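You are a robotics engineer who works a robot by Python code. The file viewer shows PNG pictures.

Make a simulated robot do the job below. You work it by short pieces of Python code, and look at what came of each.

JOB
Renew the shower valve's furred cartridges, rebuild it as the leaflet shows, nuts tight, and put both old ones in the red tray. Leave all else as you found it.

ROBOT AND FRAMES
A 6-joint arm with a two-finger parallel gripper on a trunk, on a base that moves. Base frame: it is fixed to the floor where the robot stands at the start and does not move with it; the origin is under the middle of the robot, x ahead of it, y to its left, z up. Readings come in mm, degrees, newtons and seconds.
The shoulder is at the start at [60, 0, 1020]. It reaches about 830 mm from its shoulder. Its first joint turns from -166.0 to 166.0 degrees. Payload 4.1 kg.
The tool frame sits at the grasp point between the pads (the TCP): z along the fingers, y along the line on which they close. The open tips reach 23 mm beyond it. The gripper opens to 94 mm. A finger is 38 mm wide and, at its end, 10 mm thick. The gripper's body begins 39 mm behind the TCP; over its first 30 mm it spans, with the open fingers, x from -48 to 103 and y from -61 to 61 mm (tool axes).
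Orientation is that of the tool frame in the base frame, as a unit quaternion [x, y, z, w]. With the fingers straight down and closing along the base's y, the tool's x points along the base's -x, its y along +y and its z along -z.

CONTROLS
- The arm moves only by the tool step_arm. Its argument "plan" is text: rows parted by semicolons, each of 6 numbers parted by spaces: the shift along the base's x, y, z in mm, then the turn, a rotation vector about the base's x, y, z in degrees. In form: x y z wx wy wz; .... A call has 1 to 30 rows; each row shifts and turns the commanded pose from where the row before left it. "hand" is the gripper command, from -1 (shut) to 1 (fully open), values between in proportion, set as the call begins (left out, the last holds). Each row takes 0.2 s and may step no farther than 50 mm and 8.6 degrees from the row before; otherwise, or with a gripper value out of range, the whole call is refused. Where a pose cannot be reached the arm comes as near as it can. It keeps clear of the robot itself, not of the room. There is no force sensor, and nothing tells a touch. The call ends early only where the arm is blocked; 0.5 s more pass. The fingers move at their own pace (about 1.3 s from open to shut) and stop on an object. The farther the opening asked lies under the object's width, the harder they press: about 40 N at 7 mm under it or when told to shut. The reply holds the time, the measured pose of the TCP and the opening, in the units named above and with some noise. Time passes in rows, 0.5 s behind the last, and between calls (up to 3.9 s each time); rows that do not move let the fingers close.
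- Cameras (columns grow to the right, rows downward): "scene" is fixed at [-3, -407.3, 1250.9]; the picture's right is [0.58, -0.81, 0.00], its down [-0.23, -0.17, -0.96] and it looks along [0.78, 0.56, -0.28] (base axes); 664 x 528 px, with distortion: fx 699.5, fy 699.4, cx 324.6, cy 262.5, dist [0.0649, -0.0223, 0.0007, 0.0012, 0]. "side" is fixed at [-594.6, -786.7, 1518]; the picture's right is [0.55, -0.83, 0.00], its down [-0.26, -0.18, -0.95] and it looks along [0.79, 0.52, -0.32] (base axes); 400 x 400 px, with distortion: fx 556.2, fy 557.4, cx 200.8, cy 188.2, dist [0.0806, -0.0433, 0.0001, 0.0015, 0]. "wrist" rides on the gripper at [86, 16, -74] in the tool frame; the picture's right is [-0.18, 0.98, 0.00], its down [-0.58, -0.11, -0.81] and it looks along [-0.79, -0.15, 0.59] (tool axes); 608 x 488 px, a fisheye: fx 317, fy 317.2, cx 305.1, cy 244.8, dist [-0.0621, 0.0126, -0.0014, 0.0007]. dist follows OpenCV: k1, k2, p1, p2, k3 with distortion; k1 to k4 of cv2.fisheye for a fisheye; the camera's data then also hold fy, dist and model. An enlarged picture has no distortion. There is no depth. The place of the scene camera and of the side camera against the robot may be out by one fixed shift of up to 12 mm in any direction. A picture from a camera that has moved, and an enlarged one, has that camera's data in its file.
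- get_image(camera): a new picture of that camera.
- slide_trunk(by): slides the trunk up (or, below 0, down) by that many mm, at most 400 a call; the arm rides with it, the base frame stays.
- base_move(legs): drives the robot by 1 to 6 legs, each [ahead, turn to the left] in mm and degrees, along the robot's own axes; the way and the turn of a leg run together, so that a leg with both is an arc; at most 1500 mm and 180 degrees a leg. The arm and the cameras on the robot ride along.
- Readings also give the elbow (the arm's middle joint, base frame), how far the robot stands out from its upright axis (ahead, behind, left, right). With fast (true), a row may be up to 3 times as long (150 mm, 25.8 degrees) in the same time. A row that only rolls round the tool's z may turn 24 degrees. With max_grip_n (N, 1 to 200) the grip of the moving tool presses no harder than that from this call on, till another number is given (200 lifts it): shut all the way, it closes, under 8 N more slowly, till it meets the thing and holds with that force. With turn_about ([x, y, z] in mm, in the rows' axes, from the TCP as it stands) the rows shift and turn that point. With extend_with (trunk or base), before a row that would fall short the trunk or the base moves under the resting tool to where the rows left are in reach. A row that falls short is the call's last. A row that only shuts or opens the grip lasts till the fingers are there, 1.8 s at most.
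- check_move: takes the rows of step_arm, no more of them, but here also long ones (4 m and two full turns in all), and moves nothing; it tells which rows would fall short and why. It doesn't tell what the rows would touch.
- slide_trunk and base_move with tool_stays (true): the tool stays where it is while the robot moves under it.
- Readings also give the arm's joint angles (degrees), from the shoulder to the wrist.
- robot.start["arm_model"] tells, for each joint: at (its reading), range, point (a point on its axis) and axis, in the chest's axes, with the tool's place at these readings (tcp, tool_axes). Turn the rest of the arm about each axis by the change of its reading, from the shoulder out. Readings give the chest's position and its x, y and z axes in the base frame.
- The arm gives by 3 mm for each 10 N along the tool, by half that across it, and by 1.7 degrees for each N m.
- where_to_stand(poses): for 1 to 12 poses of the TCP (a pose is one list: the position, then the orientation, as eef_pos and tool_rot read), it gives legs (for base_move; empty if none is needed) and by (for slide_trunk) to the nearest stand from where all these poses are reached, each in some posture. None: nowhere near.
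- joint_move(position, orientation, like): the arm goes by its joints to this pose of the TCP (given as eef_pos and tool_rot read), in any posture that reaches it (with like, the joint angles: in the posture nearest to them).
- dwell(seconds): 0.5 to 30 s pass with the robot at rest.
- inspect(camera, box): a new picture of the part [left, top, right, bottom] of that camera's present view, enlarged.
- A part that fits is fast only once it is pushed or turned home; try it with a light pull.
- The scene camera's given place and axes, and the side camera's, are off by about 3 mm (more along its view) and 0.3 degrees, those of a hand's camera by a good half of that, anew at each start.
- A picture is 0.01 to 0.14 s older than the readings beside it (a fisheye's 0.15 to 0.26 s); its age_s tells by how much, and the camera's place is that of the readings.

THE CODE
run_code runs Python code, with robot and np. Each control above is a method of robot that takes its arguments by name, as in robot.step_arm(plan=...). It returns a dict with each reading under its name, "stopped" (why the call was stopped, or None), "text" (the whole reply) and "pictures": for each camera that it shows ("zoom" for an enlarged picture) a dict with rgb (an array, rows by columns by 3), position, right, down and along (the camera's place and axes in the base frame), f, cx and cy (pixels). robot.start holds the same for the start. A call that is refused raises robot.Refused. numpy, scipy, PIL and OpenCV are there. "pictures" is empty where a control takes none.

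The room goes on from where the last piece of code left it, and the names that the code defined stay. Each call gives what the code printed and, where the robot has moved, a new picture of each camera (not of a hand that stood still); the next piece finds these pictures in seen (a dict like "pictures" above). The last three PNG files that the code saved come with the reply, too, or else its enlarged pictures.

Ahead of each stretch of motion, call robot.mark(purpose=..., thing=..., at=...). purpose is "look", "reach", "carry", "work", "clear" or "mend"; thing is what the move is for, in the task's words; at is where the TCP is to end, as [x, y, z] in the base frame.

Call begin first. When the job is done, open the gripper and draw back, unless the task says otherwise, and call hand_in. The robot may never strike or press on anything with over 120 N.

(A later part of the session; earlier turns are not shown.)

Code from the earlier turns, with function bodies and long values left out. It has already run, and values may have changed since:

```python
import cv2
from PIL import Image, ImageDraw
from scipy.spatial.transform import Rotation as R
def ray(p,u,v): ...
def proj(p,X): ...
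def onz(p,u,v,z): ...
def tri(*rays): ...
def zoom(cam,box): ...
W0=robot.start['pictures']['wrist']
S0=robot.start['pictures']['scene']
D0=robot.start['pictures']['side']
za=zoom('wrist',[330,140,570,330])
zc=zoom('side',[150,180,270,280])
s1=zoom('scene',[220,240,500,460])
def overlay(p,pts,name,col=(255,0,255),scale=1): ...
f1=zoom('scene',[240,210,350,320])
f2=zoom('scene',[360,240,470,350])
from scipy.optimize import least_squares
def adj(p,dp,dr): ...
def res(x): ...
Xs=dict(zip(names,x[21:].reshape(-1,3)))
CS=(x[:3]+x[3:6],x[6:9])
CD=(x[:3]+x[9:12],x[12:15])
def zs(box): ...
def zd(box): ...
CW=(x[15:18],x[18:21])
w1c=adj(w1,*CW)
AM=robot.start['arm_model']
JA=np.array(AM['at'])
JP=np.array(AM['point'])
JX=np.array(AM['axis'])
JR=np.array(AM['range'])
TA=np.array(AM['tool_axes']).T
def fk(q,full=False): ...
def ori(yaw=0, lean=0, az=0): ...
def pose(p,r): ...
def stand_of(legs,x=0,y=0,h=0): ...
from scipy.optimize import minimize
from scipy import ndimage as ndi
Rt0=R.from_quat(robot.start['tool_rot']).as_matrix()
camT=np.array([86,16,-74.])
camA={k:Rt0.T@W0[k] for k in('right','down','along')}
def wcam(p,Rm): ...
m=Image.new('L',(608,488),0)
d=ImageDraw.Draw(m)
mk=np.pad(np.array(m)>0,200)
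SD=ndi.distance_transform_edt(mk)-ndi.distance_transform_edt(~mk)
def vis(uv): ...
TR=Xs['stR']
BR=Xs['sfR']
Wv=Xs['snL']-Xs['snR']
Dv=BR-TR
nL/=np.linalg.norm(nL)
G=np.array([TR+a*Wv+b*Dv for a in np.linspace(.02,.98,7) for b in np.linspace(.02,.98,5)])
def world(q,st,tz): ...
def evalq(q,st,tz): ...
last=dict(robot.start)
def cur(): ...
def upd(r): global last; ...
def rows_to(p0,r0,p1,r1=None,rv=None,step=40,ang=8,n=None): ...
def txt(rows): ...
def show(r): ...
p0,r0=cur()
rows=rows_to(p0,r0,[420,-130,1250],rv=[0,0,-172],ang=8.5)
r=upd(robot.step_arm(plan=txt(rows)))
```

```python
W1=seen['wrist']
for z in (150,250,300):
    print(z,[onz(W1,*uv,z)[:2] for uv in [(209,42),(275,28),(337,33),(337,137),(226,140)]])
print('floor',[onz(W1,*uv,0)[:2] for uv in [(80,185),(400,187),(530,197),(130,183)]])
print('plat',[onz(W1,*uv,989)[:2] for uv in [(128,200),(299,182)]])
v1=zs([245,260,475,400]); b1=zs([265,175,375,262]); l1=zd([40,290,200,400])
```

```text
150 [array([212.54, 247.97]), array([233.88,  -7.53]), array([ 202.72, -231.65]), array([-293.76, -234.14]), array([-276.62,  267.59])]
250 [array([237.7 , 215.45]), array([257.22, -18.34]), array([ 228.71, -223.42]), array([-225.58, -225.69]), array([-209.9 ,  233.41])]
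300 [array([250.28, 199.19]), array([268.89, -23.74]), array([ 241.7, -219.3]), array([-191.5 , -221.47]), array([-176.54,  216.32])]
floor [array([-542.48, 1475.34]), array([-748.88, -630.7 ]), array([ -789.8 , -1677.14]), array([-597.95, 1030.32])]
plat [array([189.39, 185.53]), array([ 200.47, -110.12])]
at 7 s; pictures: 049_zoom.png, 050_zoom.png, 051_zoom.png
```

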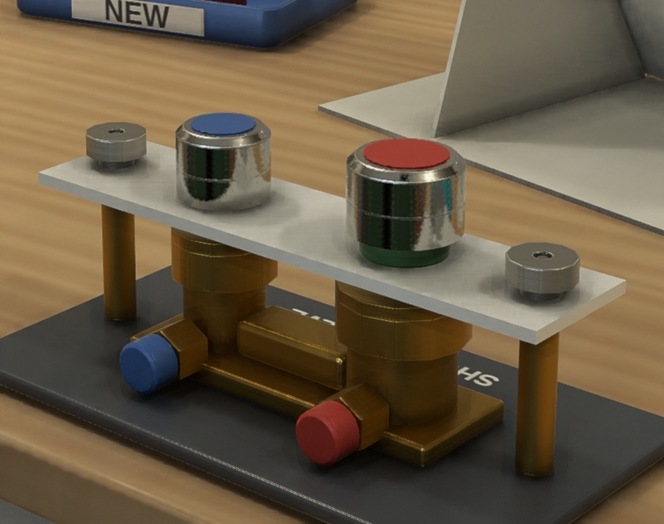

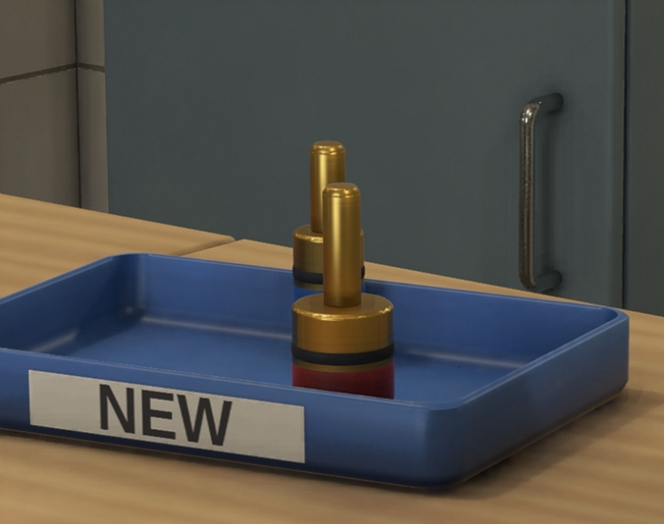

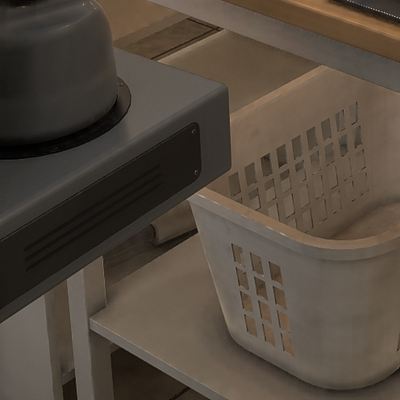

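```python
W0c=adj(W0,*CW)
for z in (150,200,250,300,350):
    print(z,'side',[onz(l1,*uv,z)[:2] for uv in [(90,320),(205,399)]],'wrist',[onz(W0c,*uv,z)[:2] for uv in [(150,68),(230,44),(300,35),(400,32),(490,42)]])
S1=adj(seen['scene'],*CS)
print('leg rays');
for uv in [(43,330),(62,520),(75,380),(88,520)]:
    o,dd=ray(S1,*uv); print([ (o+dd*(xx-o[0])/dd[0]) for xx in (560,580,600)])
for uv in [(80,399),(98,399),(113,399)]:
    o,dd=ray(l1,*uv); print('side',[ (o+dd*(xx-o[0])/dd[0]) for xx in (560,580,600)])
print('hot stem top',tri(ray(b1,342,187),ray(w1c,222,340)),'cold',tri(ray(b1,328,144),ray(w1c,249,356)))
b2=zd([150,140,217,190]); l2=zs([0,290,240,528])
```

```text
150 side [array([676.01, 639.95]), array([637.39, 369.77])] wrist [array([ 511.76, -737.09]), array([ 528.62, -429.74]), array([ 552.85, -204.36]), array([575.5 , 115.48]), array([596.35, 455.83])]
200 side [array([629.32, 587.41]), array([592.13, 327.18])] wrist [array([ 500.84, -707.34]), array([ 516.86, -415.21]), array([ 539.89, -200.98]), array([561.42, 103.02]), array([581.24, 426.51])]
250 side [array([582.63, 534.88]), array([546.86, 284.59])] wrist [array([ 489.91, -677.6 ]), array([ 505.1 , -400.68]), array([ 526.93, -197.61]), array([547.34,  90.56]), array([566.12, 397.2 ])]
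300 side [array([535.95, 482.34]), array([501.59, 241.99])] wrist [array([ 478.99, -647.85]), array([ 493.34, -386.15]), array([ 513.97, -194.24]), array([533.26,  78.09]), array([551.01, 367.89])]
350 side [array([489.26, 429.81]), array([456.33, 199.4 ])] wrist [array([ 468.06, -618.1 ]), array([ 481.58, -371.62]), array([ 501.01, -190.87]), array([519.18,  65.63]), array([535.9 , 338.57])]
leg rays
[array([560.  , 528.11, 833.75]), array([580.  , 561.47, 819.21]), array([600.  , 594.84, 804.66])]
[array([560.  , 539.62, 491.27]), array([580.  , 573.39, 464.52]), array([600.  , 607.17, 437.77])]
[array([560.  , 460.12, 768.96]), array([580.  , 491.06, 752.1 ]), array([600.  , 522.  , 735.25])]
[array([560.  , 465.93, 522.48]), array([580.  , 497.08, 496.84]), array([600.  , 528.23, 471.2 ])]
side [array([560.  , 544.56, 123.3 ]), array([580.  , 567.67,  99.27]), array([600.  , 590.79,  75.23])]
side [array([560.  , 506.25, 140.66]), array([580.  , 528.7 , 116.92]), array([600.  , 551.15,  93.19])]
side [array([560.  , 475.06, 154.79]), array([580.  , 496.96, 131.3 ]), array([600.  , 518.87, 107.81])]
hot stem top (array([1024.4 ,  338.17,  968.48]), [0.58, 0.58]) cold (array([1108.64,  405.18,  959.9 ]), [0.65, 0.65])
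at 7 s; pictures: 052_zoom.png, 053_zoom.png
```

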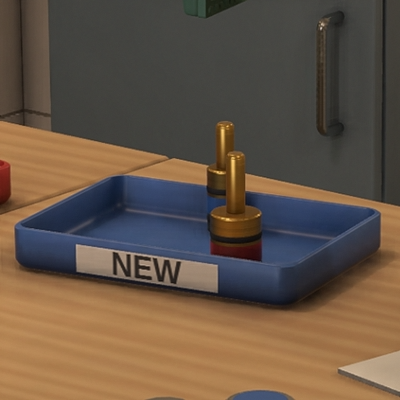

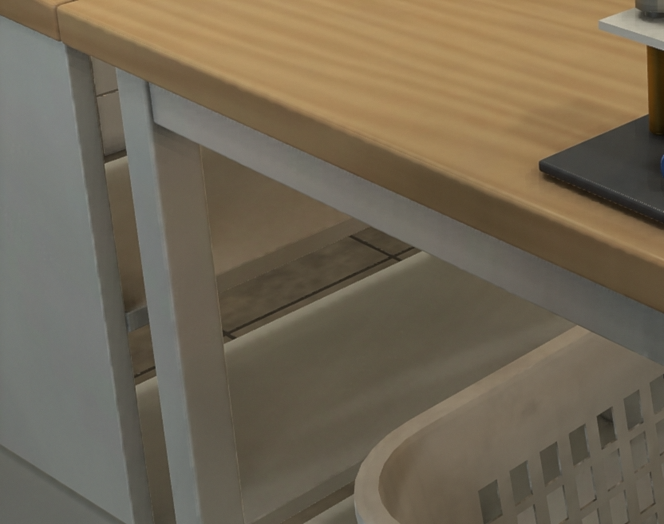

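```python
legs=[[0,84.5],[317,0],[205,-90.5],[95,0]]
print(stand_of(legs))
robot.mark(purpose='look',thing='leaflet',at=[672,248,1251])
r=upd(robot.base_move(legs=legs));print(r['text'])
```

```text
[267.6 422.2  -6. ]
t: 17.6
eef_pos: [672.0, 243.8, 1250.9]
tool_rot: [1.0, 0.016, -0.001, -0.001]
grip_width: 94.1
joint angles: [20.1, 1.7, 0.0, 100.0, 0.2, 78.5, 151.8]
elbow: [370.9, 391.6, 1459.4]
trunk travel left (down, up): [-580.0, 10.0]
robot x, y, heading: [269.5, 422.6, -6.1]
stands out: [536.0, 255.0, 274.0, 268.0]
chest position: [269.9, 419.2, 1149.1]
chest axes: [[0.9943, -0.1067, -0.0002], [0.1067, 0.9943, 0.0], [0.0002, 0.0, 1.0]]
cut short: leg 3
at 18 s; pictures: scene, wrist, side
```

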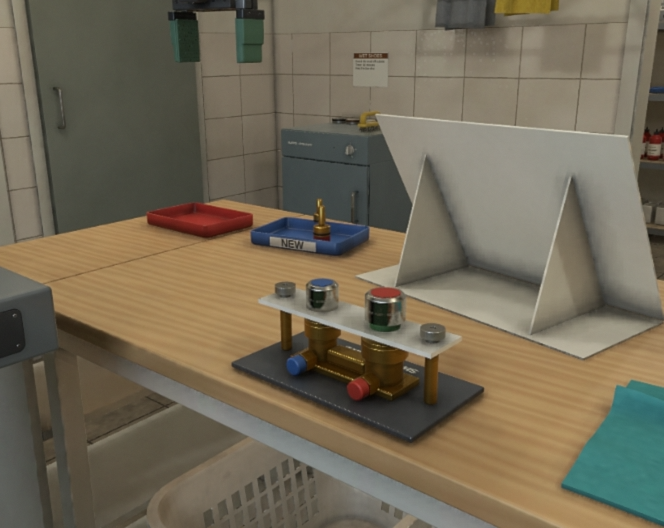

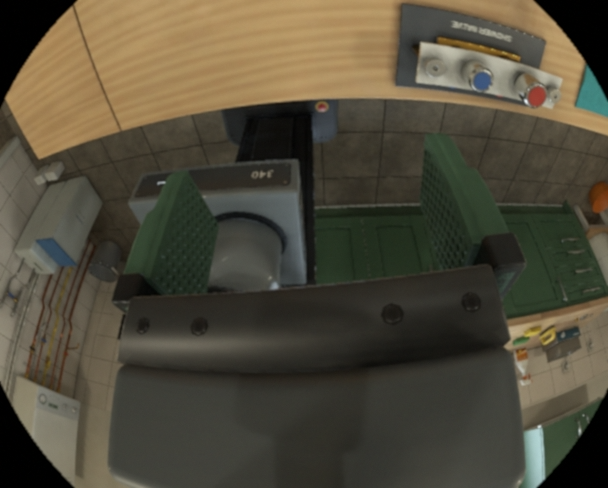

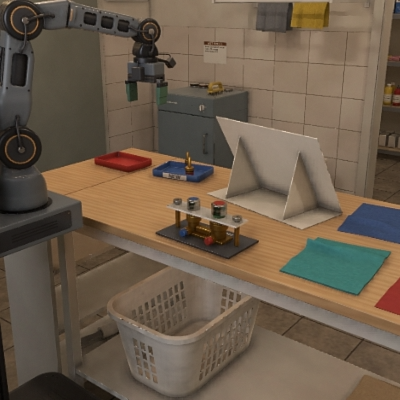

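```python
print(last['stopped'])
for i in range(5):
    g=robot.get_image(camera='wrist'); print({k:v for k,v in g.items() if k not in('pictures','text')}, g['pictures']['wrist']['position'],g['pictures']['wrist']['along'])
wv1=zoom('wrist',[390,0,580,130]); wv2=zoom('wrist',[410,30,510,110]);wv3=zoom('wrist',[480,40,580,120])
```

```text
None
{'stopped': None, 'taken': ''} [ 761.6  229.3 1326.2] [-0.8   0.12 -0.59]
{'stopped': None, 'taken': ''} [ 761.6  229.3 1326.2] [-0.8   0.12 -0.59]
{'stopped': None, 'taken': ''} [ 761.6  229.3 1326.2] [-0.8   0.12 -0.59]
{'stopped': None, 'taken': ''} [ 761.6  229.3 1326.2] [-0.8   0.12 -0.59]
{'stopped': None, 'taken': ''} [ 761.6  229.3 1326.2] [-0.8   0.12 -0.59]
at 18 s; pictures: 061_zoom.png, 062_zoom.png, 063_zoom.png
```

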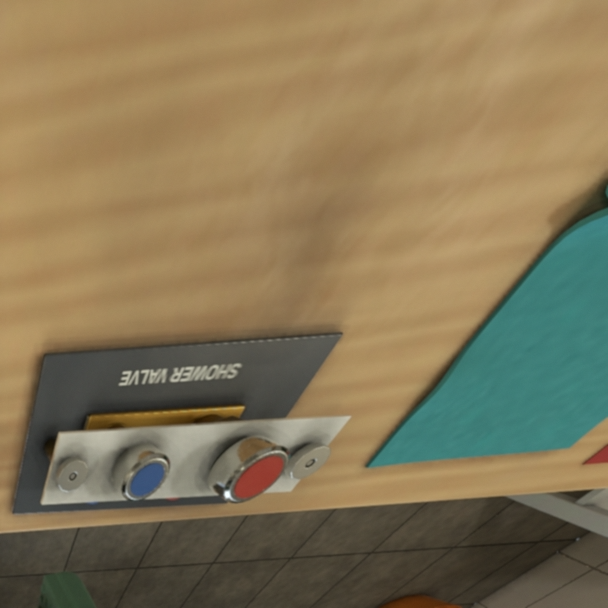

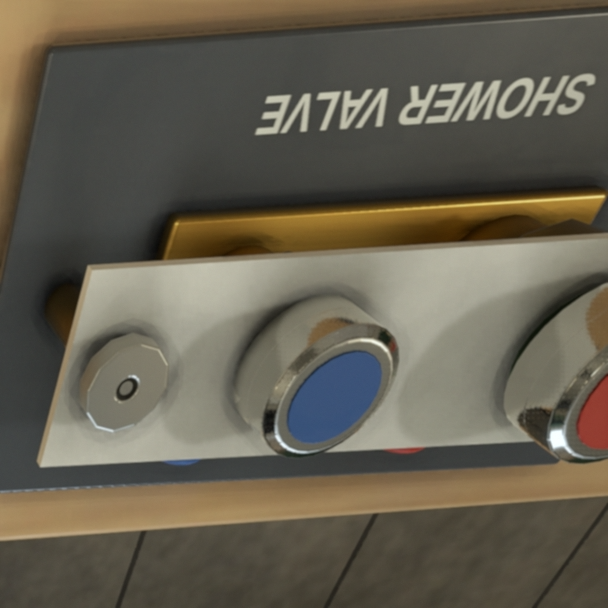

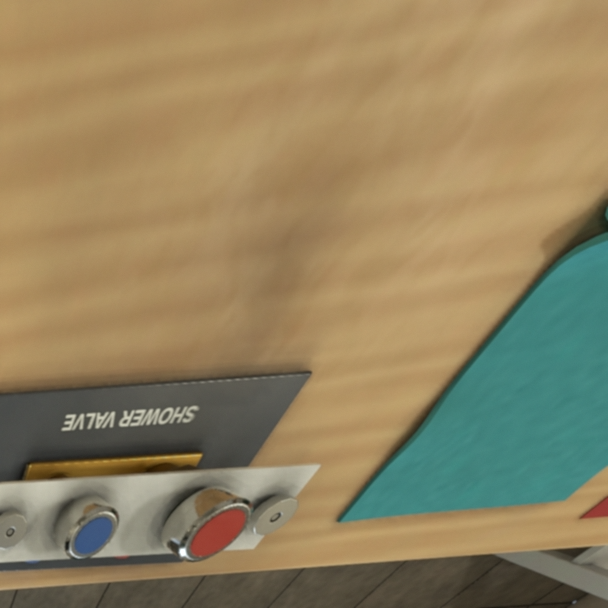

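```python
ST=(269.7,421.5,-6.12);TZ=130
def c(z):
    qq,vs,p,Rm,cam,_=evalq(z,ST,TZ)
    return -np.mean(np.log(np.maximum(qq,.01)))-np.log(max(qq.min(),.01))+np.sum(np.minimum(vs-8,0)**2)*.002+max(0,1245-p[2])**2*.003
bd=[(a+5,b-5) if b>a else (0,0) for a,b in JR]; bd[3]=(18,140)
s=minimize(c,[17,64,0,18,-35,71,160],bounds=bd,method='L-BFGS-B')
qq,vs,pL,RmL,cam,sg=evalq(s.x,ST,TZ);print(s.x,qq.min(),qq.mean(),vs.min(),pL)
def ik(p,r,q0,tz=None):
    tz=TZ if tz is None else tz
    idx=[0,1,3,4,5,6]
    def f(z):
        q=np.zeros(7);q[idx]=z;pp,Rm,_=world(q,ST,tz)
        return np.r_[pp-p,np.degrees(R.from_matrix(Rm@r.as_matrix().T).as_rotvec())*3]
    s=least_squares(f,np.clip(np.array(q0,float)[idx],JR[idx,0]+.01,JR[idx,1]-.01),bounds=(JR[idx,0],JR[idx,1]))
    q=np.zeros(7);q[idx]=s.x;return q,np.linalg.norm(s.fun)
def sim(rows,p=None,r=None,q=None,every=0):
    if p is None: p,r=cur()
    q=np.array(last['joint angles']) if q is None else q
    out=[];worst=0
    for i,row in enumerate(rows):
        p=p+row[:3];r=R.from_rotvec(np.radians(row[3:]))*r
        q,e=ik(p,r,q);out.append(q);worst=max(worst,e)
        if every and (i%every==0 or i==len(rows)-1): print(i,p,q,round(e,2))
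    return p,r,np.array(out),worst
p0,r0=cur()
rows=rows_to(p0,r0,pL,R.from_matrix(RmL),step=30,ang=5)
sim(rows,every=2)
ck=robot.check_move(plan=txt(rows));print(ck['text'])
if 'every row is in reach' in ck['text']:
    robot.mark(purpose='look',thing='leaflet',at=[float(v) for v in pL])
    r=upd(robot.step_arm(plan=txt(rows)));show(r)
```

```text
[ 17.33  61.47   0.    18.   -35.7   68.9  165.54] 0.9041237074033812 2.5843021478957815 7.428162284530768 [ 936.22   46.77 1244.22]
0 [ 696.02  225.89 1250.29] [ 19.97   5.43   0.    95.88  -2.91  75.65 153.35] 0.0
2 [ 744.06  190.06 1249.08] [ 19.09  12.85   0.    87.45  -9.31  70.61 157.24] 0.0
4 [ 792.1   154.24 1247.86] [ 18.37  20.86   0.    78.01 -16.3   66.48 161.45] 0.0
6 [ 840.14  118.42 1246.65] [ 17.84  29.88   0.    66.72 -23.69  63.6  165.61] 0.0
8 [ 888.18   82.59 1245.43] [ 17.49  40.89   0.    51.62 -30.93  62.65 168.75] 0.0
10 [ 936.22   46.77 1244.22] [ 17.33  61.47   0.    18.   -35.7   68.9  165.54] 0.0
every row is in reach
t 20.4 pos [937.2, 47.1, 1244.3] rot [0.915, -0.042, 0.146, 0.373] w 94.1 J [17.0, 59.9, 0.0, 20.9, -36.1, 68.1, 166.4] stop None
at 20 s; pictures: scene, wrist, side
```

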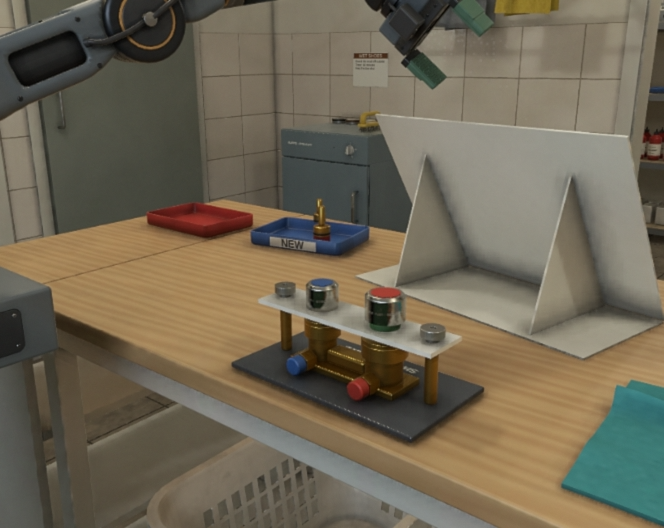

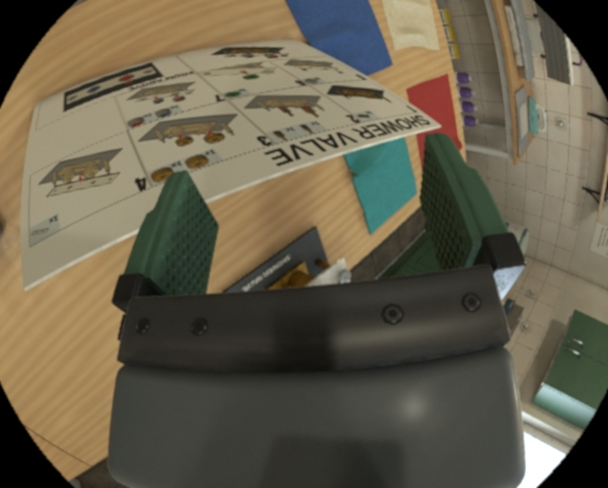

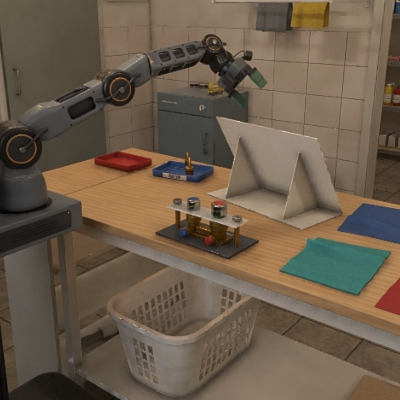

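```python
WL=seen['wrist']
# plane from the corners seen by the wrist camera
def onplane(p,u,v,P0,n):
    o,d=ray(p,u,v);return o+d*((P0-o)@n)/(d@n)
cs=[onplane(WL,*uv,TR,nL) for uv in [(442,127),(25,289),(38,103),(300,41)]]
print(cs)
tiles=[]
for u in range(10,450,50):
    for v in range(20,280,50):
        pts=np.array([onplane(WL,u+a,v+b,TR,nL) for a in(10,35,60) for b in(10,35,60)])
        A=(pts-TR)@Wv/(Wv@Wv);B=(pts-TR)@Dv/(Dv@Dv)
        if np.any((A>-.05)&(A<1.05)&(B>-.05)&(B<1.1)):
            tiles.append(zoom('wrist',[u,v,u+70,v+70]))
print(len(tiles),[round(t['f']) for t in tiles])
def flat(a0,a1,b0,b1,sc,tiles=tiles):
    ew=Wv/np.linalg.norm(Wv);ed=Dv/np.linalg.norm(Dv)
    A,B=np.meshgrid(np.arange(a0,a1,1/sc),np.arange(b0,b1,1/sc))
    X=TR+A.reshape(-1,1)*ew+B.reshape(-1,1)*ed
    acc=np.zeros(A.shape+(3,));ws=np.zeros(A.shape)
    for t in tiles:
        uv=proj(t,X).reshape(A.shape+(2,)).astype(np.float32);h,w=t['rgb'].shape[:2]
        wt=np.clip(np.minimum(np.minimum(uv[...,0],w-1-uv[...,0]),np.minimum(uv[...,1],h-1-uv[...,1])),0,60)*t['f']**2
        if wt.max()==0: continue
        acc+=cv2.remap(t['rgb'],uv[...,0],uv[...,1],cv2.INTER_CUBIC)*wt[...,None];ws+=wt
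    return np.clip(acc/np.maximum(ws,1e-6)[...,None]*1.2,0,255).astype(np.uint8)
Image.fromarray(flat(-15,435,-15,325,3)).save('leaf.png')
```

```text
[array([ 848.6 , -220.87, 1146.76]), array([ 964.92,  188.03, 1140.56]), array([1110.11,  141.2 ,  878.31]), array([ 988.73, -264.27,  894.46])]
38 [358, 790, 933, 997, 879, 773, 1012, 1220, 1393, 1470, 1328, 1084, 1437, 1668, 1849, 1930, 1319, 1754, 2078, 2246, 2268, 1515, 1955, 2268, 2268, 1664, 2100, 2268, 2268, 1584, 2022, 2268, 2268, 1404, 1842, 2224, 1609, 1839]
at 20 s; pictures: leaf.png
```

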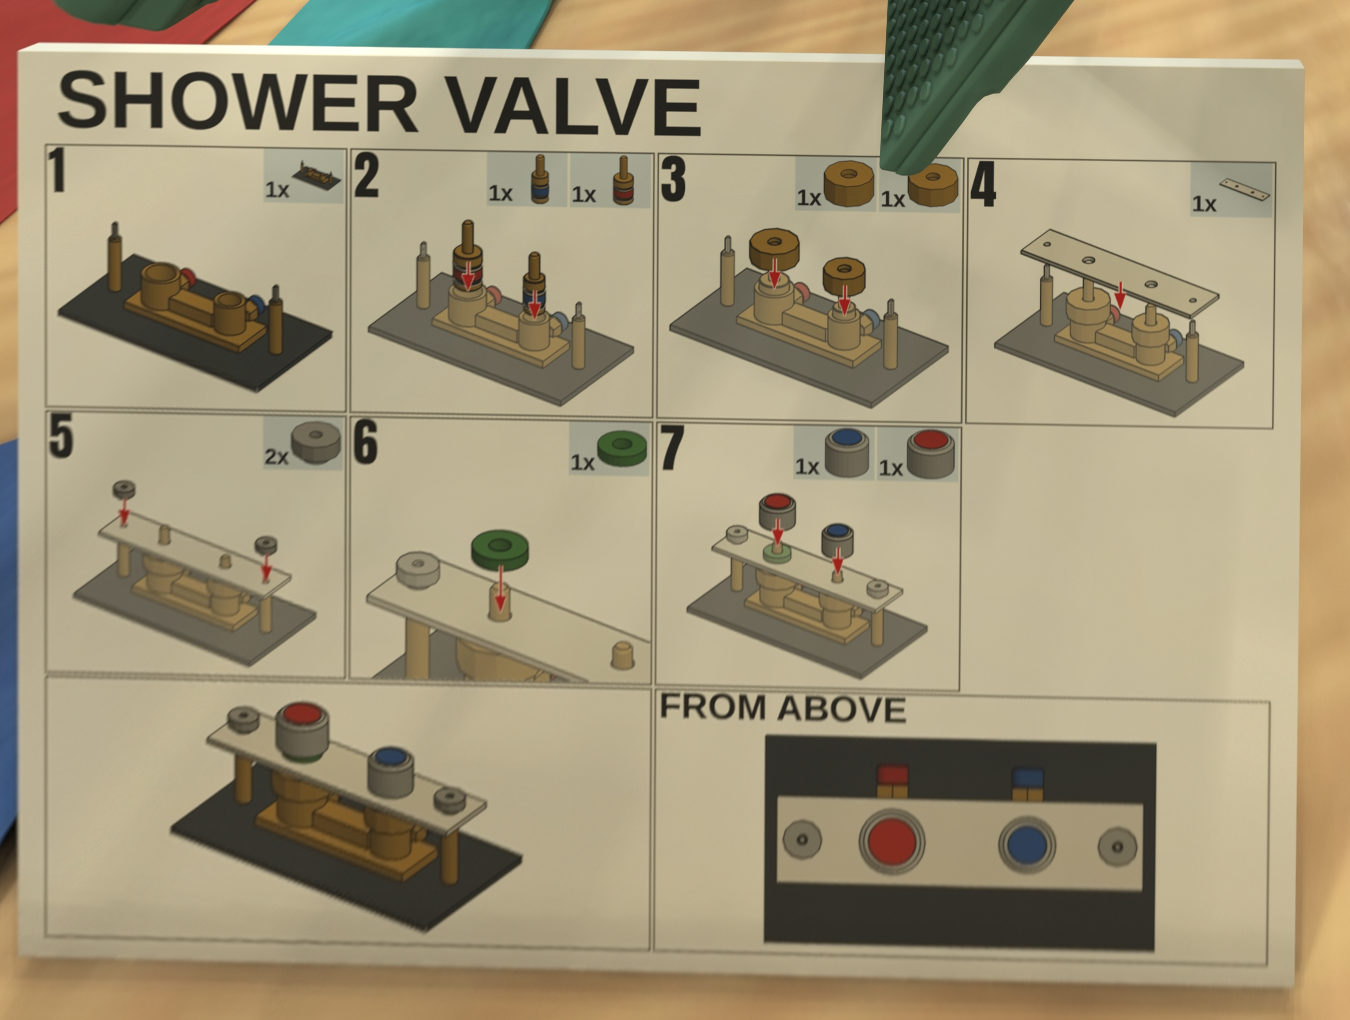

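```python
Image.fromarray(flat(0,205,30,128,7)).save('leaf1.png')
Image.fromarray(flat(200,415,30,130,7)).save('leaf2.png')
Image.fromarray(flat(0,310,120,215,5)).save('leaf3.png')
```

```text
at 20 s; pictures: leaf1.png, leaf2.png, leaf3.png
```

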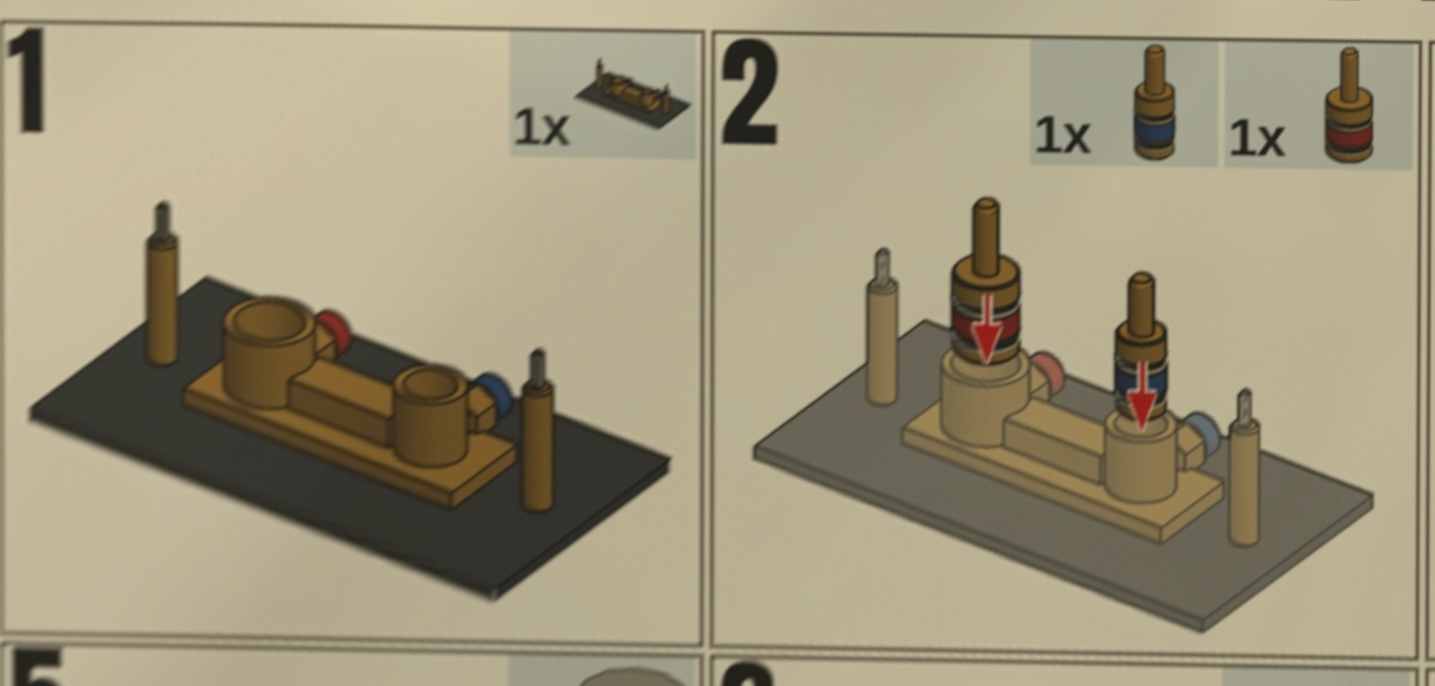

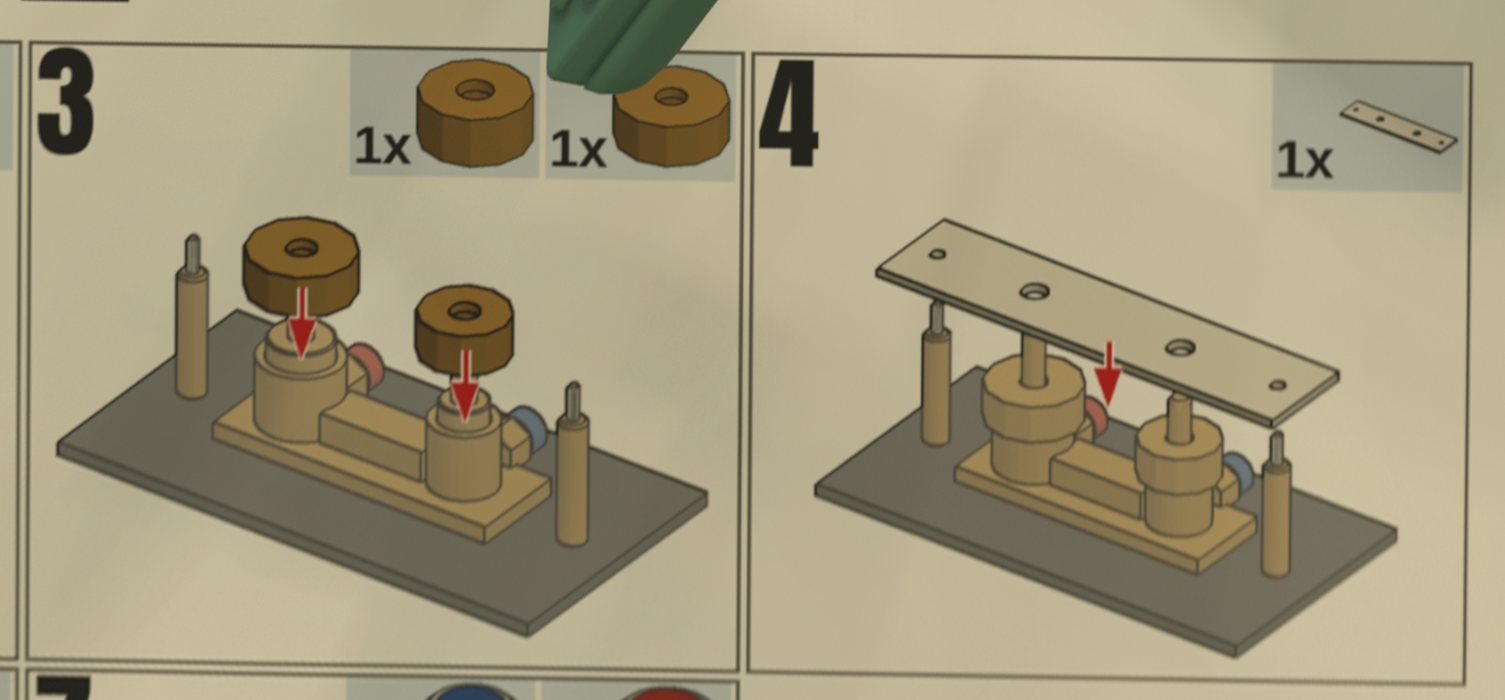

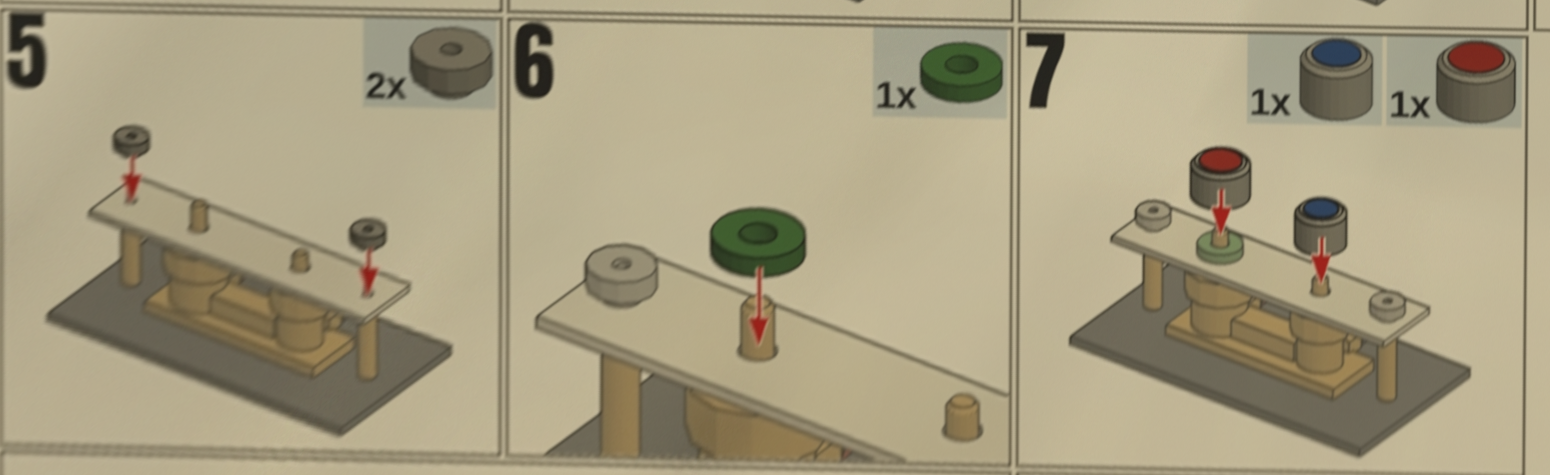

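```python
RD=R.from_quat([0,1,0,0])
def rot6(s): return R.from_rotvec(np.radians([s[4],s[5],0]))*R.from_euler('z',s[3],degrees=True)*RD
def to6(p,r,yaw_near=0):
    z=r.as_matrix()[:,2];ax=np.cross([0,0,-1],z);n=np.linalg.norm(ax)
    lv=ax/n*np.degrees(np.arctan2(n,-z[2])) if n>1e-9 else np.zeros(3)
    y=(R.from_rotvec(np.radians(lv)).inv()*r*RD.inv()).as_euler('zyx',degrees=True)[0]
    y+=360*np.round((yaw_near-y)/360)
    return np.r_[p,y,lv[:2]]
C6=to6(pL,R.from_matrix(RmL),-180);print(C6)
def S6(p,yaw,lean=0,az=0): return np.r_[p,yaw,lean*np.sin(np.radians(az)),-lean*np.cos(np.radians(az))]
def plan(wps,v=45,w=8,blend=25,slow_end=None,start=None,ease=True):
    # polyline through wps (6-vectors), corners rounded, eased at both ends
    P=[np.array(C6 if start is None else start,float)]+[np.array(a,float) for a in wps]
    pts=[P[0]]
    for i in range(1,len(P)-1):
        a,b,c_=P[i-1],P[i],P[i+1];la=max(np.linalg.norm((b-a)[:3]),1e-6);lb=max(np.linalg.norm((c_-b)[:3]),1e-6)
        bl=blend[i-1] if np.ndim(blend) else blend
        p0=b+(a-b)*min(.5,bl/la);p1=b+(c_-b)*min(.5,bl/lb)
        pts+=[(1-t)**2*p0+2*t*(1-t)*b+t*t*p1 for t in np.linspace(0,1,9)]
    pts.append(P[-1]);D=[pts[0]]
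    for a,b in zip(pts[:-1],pts[1:]):
        n=int(max(1,np.linalg.norm((b-a)[:3])/1.,np.linalg.norm((b-a)[3:])/.5))
        D+=[a+(b-a)*(k+1)/n for k in range(n)]
    D=np.array(D);Rs=[rot6(s) for s in D]
    dl=np.linalg.norm(np.diff(D[:,:3],axis=0),axis=1);da=np.array([np.degrees((b*a.inv()).magnitude()) for a,b in zip(Rs[:-1],Rs[1:])])
    L=np.cumsum(dl)-dl/2;tot=dl.sum();vv=np.full(len(dl),float(v))
    if ease: vv=np.minimum(vv,np.minimum(np.sqrt(2*12*L+36),np.sqrt(2*(12 if slow_end is None else slow_end)*(tot-L)+9)))
    t=np.r_[0,np.cumsum(np.maximum(np.maximum(dl/vv,da/w),1e-9))];n=int(np.ceil(t[-1]-1e-6))
    Q=np.array([np.interp(np.linspace(0,t[-1],n+1),t,D[:,k]) for k in range(6)]).T
    rows=[np.r_[(b-a)[:3],np.degrees((rot6(b)*rot6(a).inv()).as_rotvec())] for a,b in zip(Q[:-1],Q[1:])]
    return rows,Q
LOG=[]
def hand_of(wd): return float(np.clip(wd/47.-1,-1,1))
def run(rows,end,width=None,tag='',**kw):
    global C6
    for i in range(0,len(rows),30):
        a=dict(plan=txt(rows[i:i+30]),**kw)
        if width is not None: a['hand']=hand_of(width)
        r=upd(robot.step_arm(**a))
        if r['stopped']: print('STOPPED',r['text']); C6=to6(*cur(),end[3]); raise RuntimeError('stopped')
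    C6=np.array(end,float)
    m=to6(*cur(),C6[3]);wp=r['pictures']['wrist']
    cp=wp['position']-rot6(m).as_matrix()@camT
    LOG.append(dict(tag=tag,cmd=C6.copy(),meas=m,cam=cp,J=r['joint angles'],w=r['grip_width'],t=r['t']))
    print('%s t%.1f cmd'%(tag,r['t']),C6[:4],'err',m-C6,'camerr',cp-C6[:3],'w',r['grip_width'],'J7',r['joint angles'][6])
    return r
def go(wps,width=None,tag='',check=True,extra={},**kw):
    rows,Q=plan(wps,**kw)
    if check:
        _,_,qs,wr=sim(rows,C6[:3],rot6(C6))
        if wr>3: print('IK trouble',wr,qs.min(0),qs.max(0)); raise RuntimeError('ik')
    return run(rows,Q[-1],width,tag,**extra)
wv1c=wv1
print('blue',tri(ray(v1,224,124),ray(wv2,334,397)),'red',tri(ray(v1,406,153),ray(wv1,260,476)))
print('nutL',tri(ray(v1,116,130),ray(wv2,127,387)),'nutR',tri(ray(v1,542,254),ray(wv1,311,463)))
robot.mark(purpose='reach',thing='blue knob',at=[608,36,1045])
r=go([[770,42,1225,-150,-15,-5],S6([608,36,1100],-96),S6([608,36,1045],-96)],width=62,tag='pre blue',blend=60)
```

```text
[ 936.22   46.77 1244.22 -185.46  -44.75  -15.12]
blue (array([610.74,  35.18, 990.6 ]), [1.31, 1.31]) red (array([602.67, -53.65, 999.23]), [2.29, 2.29])
nutL (array([616.93,  95.06, 974.7 ]), [1.26, 1.26]) nutR (array([ 596.13, -112.66,  975.55]), [1.76, 1.76])
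Traceback (most recent call last):
  File "code21", line 58, in <module>
    r=go([[770,42,1225,-150,-15,-5],S6([608,36,1100],-96),S6([608,36,1045],-96)],width=62,tag='pre blue',blend=60)
  File "code21", line 53, in go
    return run(rows,Q[-1],width,tag,**extra)
  File "code21", line 43, in run
    m=to6(*cur(),C6[3]);wp=r['pictures']['wrist']
                           ~~~~~~~~~~~~~^^^^^^^^^
KeyError: 'wrist'
at 24 s; pictures: scene, wrist, side
```

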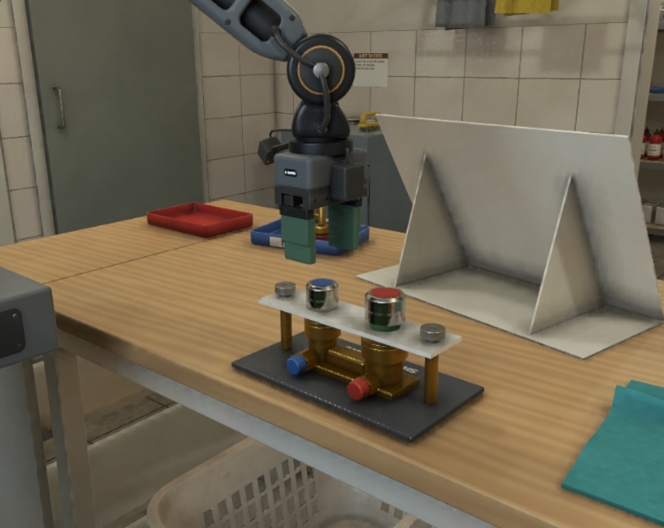

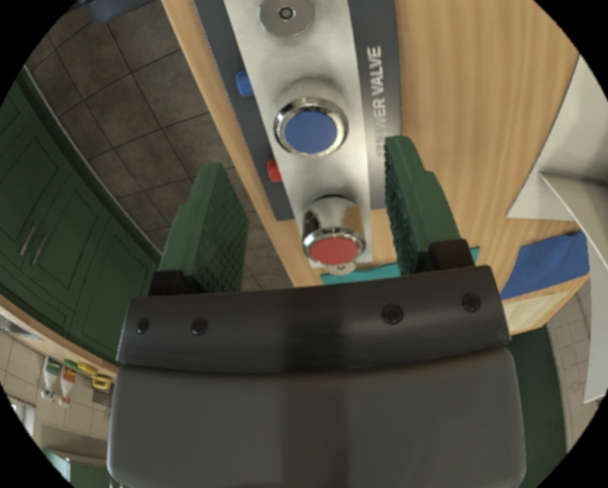

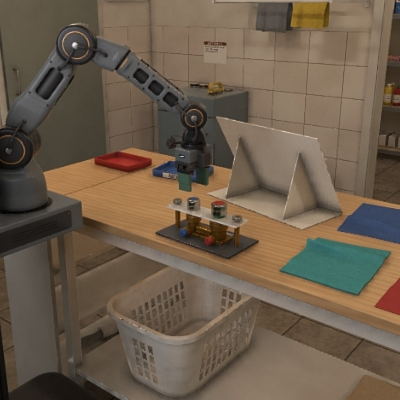

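```python
def logit(tag,r):
    m=to6(*cur(),C6[3]);wp=robot.get_image(camera='wrist')['pictures']['wrist']
    cp=wp['position']-rot6(m).as_matrix()@camT
    LOG.append(dict(tag=tag,cmd=C6.copy(),meas=m,cam=cp,J=r['joint angles'],w=r['grip_width'],t=r['t']))
    print('%s t%.1f cmd'%(tag,r['t']),C6[:4],'err',m-C6,'camerr',cp-C6[:3],'w',r['grip_width'],'J7',r['joint angles'][6])
def run(rows,end,width=None,tag='',**kw):
    global C6
    for i in range(0,len(rows),30):
        a=dict(plan=txt(rows[i:i+30]),**kw)
        if width is not None: a['hand']=hand_of(width)
        r=upd(robot.step_arm(**a))
        if r['stopped']: print('STOPPED',r['text']); C6=to6(*cur(),end[3]); raise RuntimeError('stopped')
    C6=np.array(end,float); logit(tag,r)
    return r
logit('pre blue',last);print(last['text'])
k1=zoom('wrist',[230,0,390,170]);k2=zoom('wrist',[260,150,410,290]);k3=zoom('scene',[262,195,382,305])
```

```text
pre blue t24.3 cmd [ 608.   36. 1045.  -96.] err [-0.5  -0.5   1.   -0.    0.09  0.08] camerr [1.9  0.35 3.31] w 62.3 J7 42.5
t: 24.3
eef_pos: [607.5, 35.5, 1046.0]
tool_rot: [0.743, 0.669, 0.0, -0.001]
grip_width: 62.3
joint angles: [47.3, 29.0, 0.0, 99.6, 0.0, 51.4, 42.5]
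elbow: [436.2, 266.0, 1406.0]
joints allow a turn about the tool's z of: [130.0, -210.0]
trunk travel left (down, up): [-580.0, 10.0]
robot x, y, heading: [269.5, 422.6, -6.2]
stands out: [434.0, 255.0, 274.0, 401.0]
chest position: [269.6, 419.2, 1149.2]
chest axes: [[0.9942, -0.1071, 0.0001], [0.1071, 0.9942, 0.0], [-0.0001, 0.0, 1.0]]
at 24 s; pictures: 108_zoom.png, 109_zoom.png, 110_zoom.png
```

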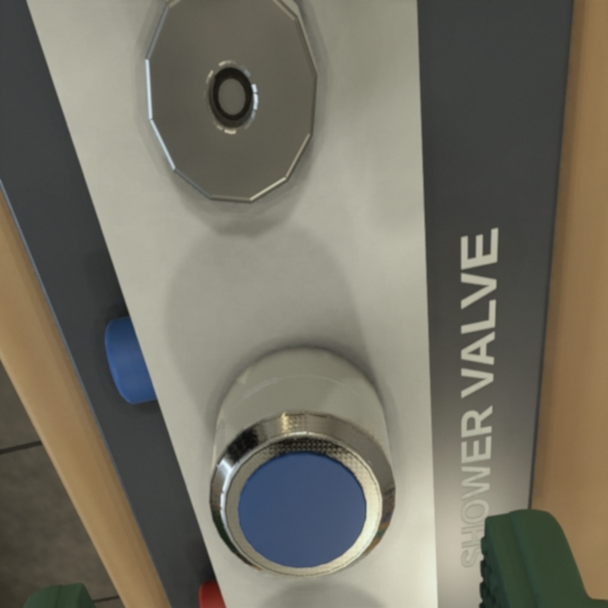

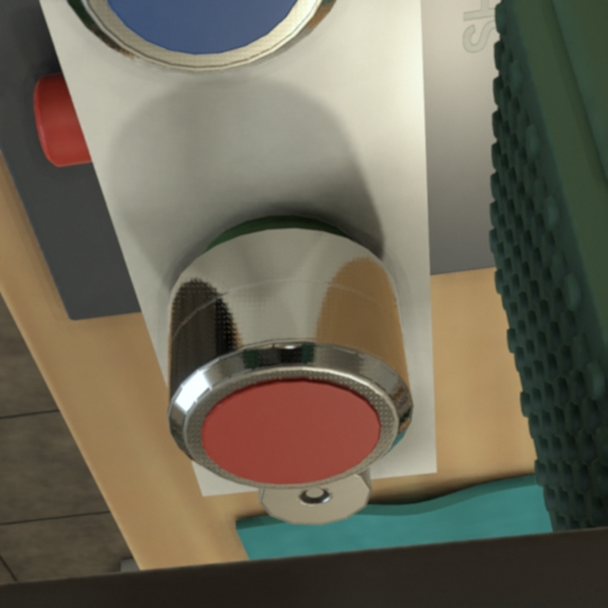

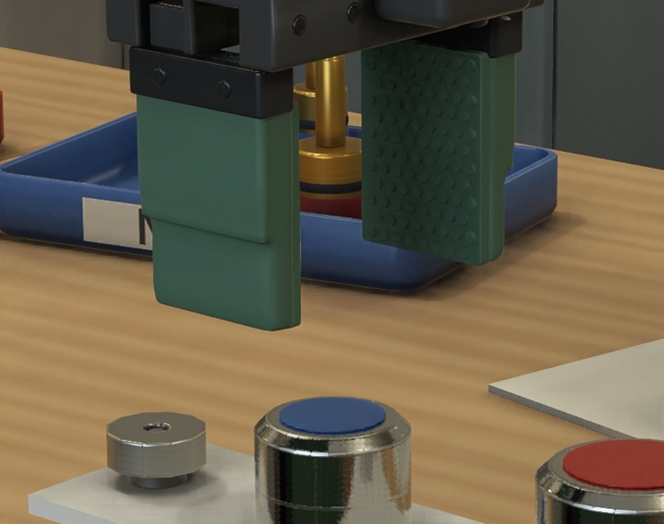

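```python
def blob(p,u,v,kind,n=24):
    im=cv2.GaussianBlur(p['rgb'].astype(np.float32),(0,0),1.0)
    Rr,Gg,Bb=im[...,0],im[...,1],im[...,2]
    f=(Bb-Rr)/(Bb+Rr+20) if kind=='b' else (Rr-Gg)/(Rr+Gg+20)
    c=f[int(v)-3:int(v)+4,int(u)-3:int(u)+4].mean()
    lab,_=ndi.label(f>(c*0.5 if kind=='r' else (c-0.06)/2));m=ndi.binary_fill_holes(lab==lab[int(v),int(u)])
    m=ndi.binary_opening(m,iterations=3)
    ct=max(cv2.findContours(m.astype(np.uint8),cv2.RETR_EXTERNAL,cv2.CHAIN_APPROX_NONE)[0],key=len)
    (cx,cy),(a,b),an=cv2.fitEllipse(ct);t=np.linspace(0,2*np.pi,n,endpoint=False);an=np.radians(an);a+=1;b+=1
    return np.stack([cx+a/2*np.cos(t)*np.cos(an)-b/2*np.sin(t)*np.sin(an),cy+a/2*np.cos(t)*np.sin(an)+b/2*np.sin(t)*np.cos(an)],1)
# poses of wrist views: name -> (position, rotation, sigma mm, sigma deg)
VP={'w0':(np.array([377.9,-150.1,1085.4]),RD,2.0,.1),
    'wS':(np.array([672.0,243.8,1250.9]),R.from_quat([1.0,0.016,-0.001,-0.001]),1.0,.15),
    'k':(C6[:3].copy(),rot6(C6),.3,.08)}
Ax=np.mean([np.stack([Rm.T@p[k] for k in('right','down','along')],1) for Rm,p in[(RD.as_matrix(),W0),(VP['wS'][1].as_matrix(),wv1),(VP['k'][1].as_matrix(),k1)]],0)
U,_,Vt=np.linalg.svd(Ax);Ax=U@Vt;print(Ax.T*1000)
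def raw(p,base):
    q=dict(p)
    for k in('position','right','down','along'): q[k]=base[k]
    return q
OB=[];CB=[];FB=[]
def ob(view,p,**kw):
    for n,uv in kw.items(): OB.append((view,p,n,np.array(uv,float)))
ob('s',s1,nutR=(506,209),bnR=(450,473),bnL=(27,293),bfR=(626,352),pnR=(502,272),pfR=(574,230),pnL=(91,142))
ob('s',v1,nutR=(542,254),nutL=(116,130),pnR=(536,333),pfR=(626,281),pnL=(39,172))
ob('s',k3,nutL=(156,427),pnL=(28,494))
ob('d',zc,nutR=(290,156),bnR=(261,290),bnL=(19,209),bfR=(362,235),pnR=(281,187),pfR=(329,167),pnL=(55,117))
ob('w0',za,nutR=(77,363),bnR=(35,201),bnL=(437,177),bfR=(29,327),pnR=(51,323),pfR=(48,373),pnL=(446,305))
ob('wS',wv1,nutR=(311,463),nutL=(72,476),bfR=(342,334),bnL=(14,512),pfR=(351,417),pnL=(41,504))
ob('wS',wv2,nutL=(127,387),pnL=(39,466))
ob('k',k1,nutL=(232,96))
ob('k',k2,nutR=(316,494),pnR=(202,495),pfR=(437,473),bnR=(71,320))
for view,p,n,uv,kd in [('s',v1,'blue',(224,124),'b'),('s',v1,'red',(406,153),'r'),('s',k3,'blue',(331,415),'b'),('k',k1,'blue',(303,510),'b'),('k',k2,'red',(290,430),'r'),('wS',wv2,'blue',(334,397),'b')]:
    CB.append((view,p,n,blob(p,*uv,kd,12)))
# finger pad corners seen by the scene camera: (view of tool pose, picture, sx, sy, opening, uv)
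FB+=[('w0',f1,1,1,94.1,(236,480)),('w0',f1,-1,1,94.1,(384,415)),('w0',f2,1,-1,94.1,(210,482)),('k',k3,1,1,62.3,(363,240)),('k',k3,-1,1,62.3,(479,265)),('k',k3,-1,-1,62.3,(300,325))]
PT={n:Xs.get(n) for n in['nutR','bnR','bnL','bfR','pnR','pfR','pnL']};PT['nutL']=np.array([617,95,975.])
CI={'blue':np.array([610,35,990,12.]),'red':np.array([602,-54,999,15.])}
CAL=dict(s=np.r_[CS[0],CS[1]],d=np.r_[CD[0],CD[1]],m=np.zeros(6),fin=np.array([18,22,0.]),v={})
def wpic(p,pos,rot,m=None):
    m=CAL['m'] if m is None else m
    q=dict(p);Rm=rot.as_matrix();A=Rm@R.from_rotvec(np.radians(m[3:])).as_matrix()@Ax
    q['position']=pos+Rm@(camT+m[:3]);q['right'],q['down'],q['along']=A.T
    return q
def vpose(view,cal):
    p,r,_,_=VP[view];e=cal['v'].get(view,np.zeros(6));return p+e[:3],R.from_rotvec(np.radians(e[3:]))*r
def cpic(view,p,cal=None):
    cal=CAL if cal is None else cal
    if view=='s': return adj(raw(p,S0),cal['s'][:3],cal['s'][3:])
    if view=='d': return adj(raw(p,D0),cal['d'][:3],cal['d'][3:])
    return wpic(p,*vpose(view,cal),cal['m'])
def backz(p,uv,z):
    uv=np.atleast_2d(np.array(uv,float))
    d=((uv[:,0]-p['cx'])/p['f'])[:,None]*p['right']+((uv[:,1]-p['cy'])/p['f'])[:,None]*p['down']+p['along']
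    return p['position']+d*((z-p['position'][2])/d[:,2])[:,None]
EQ=[('bnR','bnL'),('bnR','bfR'),('pnR','pfR'),('pnR','pnL'),('nutL','nutR')]
def bundle(verbose=True):
    vn=list(VP);pn=list(PT);cn=list(CI)
    def unpack(x):
        cal=dict(s=x[:6],d=x[6:12],m=x[12:18],fin=x[18:21],v={});i=21
        for n in vn: cal['v'][n]=x[i:i+6];i+=6
        pt={}
        for n in pn: pt[n]=x[i:i+3];i+=3
        ci={}
        for n in cn: ci[n]=x[i:i+4];i+=4
        return cal,pt,ci
    def res(x,rep=False):
        cal,pt,ci=unpack(x);r=[cal['s'][:3]/9,cal['s'][3:]/.3,(cal['d'][:3]-cal['s'][:3])/3.5,cal['d'][3:]/.3,cal['m'][:3]/1.5,cal['m'][3:]/.25,(cal['fin']-[18,22.5,0])/[1,.7,.5]]
        for n in vn: r+=[cal['v'][n][:3]/VP[n][2],cal['v'][n][3:]/VP[n][3]]
        ch={}
        def gp(view,p):
            k=(view,id(p))
            if k not in ch: ch[k]=cpic(view,p,cal)
            return ch[k]
        for view,p,n,uv in OB:
            e=(proj(gp(view,p),pt[n])[0]-uv);r.append(e/(2.5 if n[0]=='b' else 1.3))
            if rep and np.linalg.norm(e)>2.5: print(' ',view,n,e)
        for view,p,n,uv in CB:
            q=gp(view,p);c=ci[n];X=backz(q,uv,c[2]);dd=X[:,:2]-c[:2];Y=np.c_[c[:2]+dd/np.linalg.norm(dd,axis=1)[:,None]*c[3],X[:,2]]
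            e=np.linalg.norm(proj(q,Y)-uv,axis=1)*np.sign(np.linalg.norm(dd,axis=1)-c[3]);r.append(e/2.)
            if rep and np.abs(e).max()>2.5: print(' circ',view,n,np.abs(e).max())
        for view,p,sx,sy,wd,uv in FB:
            pos,rot=vpose(view,cal);X=pos+rot.apply([sx*cal['fin'][0],sy*(wd/2+cal['fin'][2]),cal['fin'][1]])
            e=proj(gp('s',p),X)[0]-uv;r.append(e/2.)
            if rep and np.linalg.norm(e)>2.5: print(' fin',view,sx,sy,e)
        r.append(np.array([(pt[a][2]-pt[b][2])/.2 for a,b in EQ]))
        return np.concatenate(r)
    x0=np.concatenate([CAL['s'],CAL['d'],CAL['m'],CAL['fin']]+[CAL['v'].get(n,np.zeros(6)) for n in vn]+[PT[n] for n in pn]+[CI[n] for n in cn])
    s=least_squares(res,x0,loss='soft_l1',f_scale=2,max_nfev=30,x_scale='jac');cal,pt,ci=unpack(s.x);res(s.x,verbose)
    CAL.update(cal);PT.update(pt);CI.update(ci)
    sd=np.sqrt(np.diag(np.linalg.inv(s.jac.T@s.jac)));cs,ps,cis=unpack(sd)
    print('cost',s.cost)
    for k in('s','d','m','fin'):print(k,cal[k],'+-',cs[k])
    for n in vn:print(n,cal['v'][n])
    for n in pn:print(n,pt[n],ps[n])
    for n in cn:print(n,ci[n],cis[n])
bundle()
```

```text
[[-183.17  983.08    0.95]
 [-581.82 -107.63 -806.17]
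 [-792.43 -148.22  591.69]]
  s bnR [ 2.63 -0.18]
  d pnR [4.22 0.92]
  w0 bnR [-0.98  3.03]
  w0 pfR [-0.74 -2.49]
  k bnR [-1.81 -1.9 ]
cost 28.71752828303184
s [ 0.38 -0.39 -6.28  0.03  0.79 -0.08] +- [3.32 2.22 2.13 0.09 0.17 0.15]
d [-0.11 -1.22 -6.87 -0.15  0.1   0.12] +- [4.71 3.91 3.73 0.19 0.17 0.15]
m [ 0.27 -1.27 -0.25  0.13  0.19  0.16] +- [0.66 0.75 0.94 0.14 0.14 0.16]
fin [18.38 22.52  0.53] +- [0.26 0.65 0.28]
w0 [ 0.28  0.63 -0.12  0.03 -0.03  0.03]
wS [-0.11 -0.04 -0.32  0.05  0.    0.09]
k [ 0.   -0.01  0.04  0.04  0.01 -0.05]
nutR [ 594.63 -110.95  972.17] [0.78 0.91 0.83]
bnR [ 522.29 -128.22  887.  ] [1.15 1.22 1.14]
bnL [548.49 127.15 886.99] [1.7  1.59 1.15]
bfR [ 659.95 -142.71  887.  ] [1.43 1.38 1.15]
pnR [ 563.48 -125.3   958.18] [0.86 0.96 0.84]
pfR [ 621.23 -131.18  958.26] [0.78 0.97 0.86]
pnL [588.66 117.09 958.11] [0.79 0.69 0.84]
nutL [615.76  97.29 972.14] [0.68 0.57 0.83]
blue [609.22  37.51 988.16  13.  ] [0.64 0.56 0.79 0.1 ]
red [600.24 -51.66 996.43  16.22] [0.69 0.75 0.79 0.14]
at 24 s; pictures: none, as the robot has not moved
```

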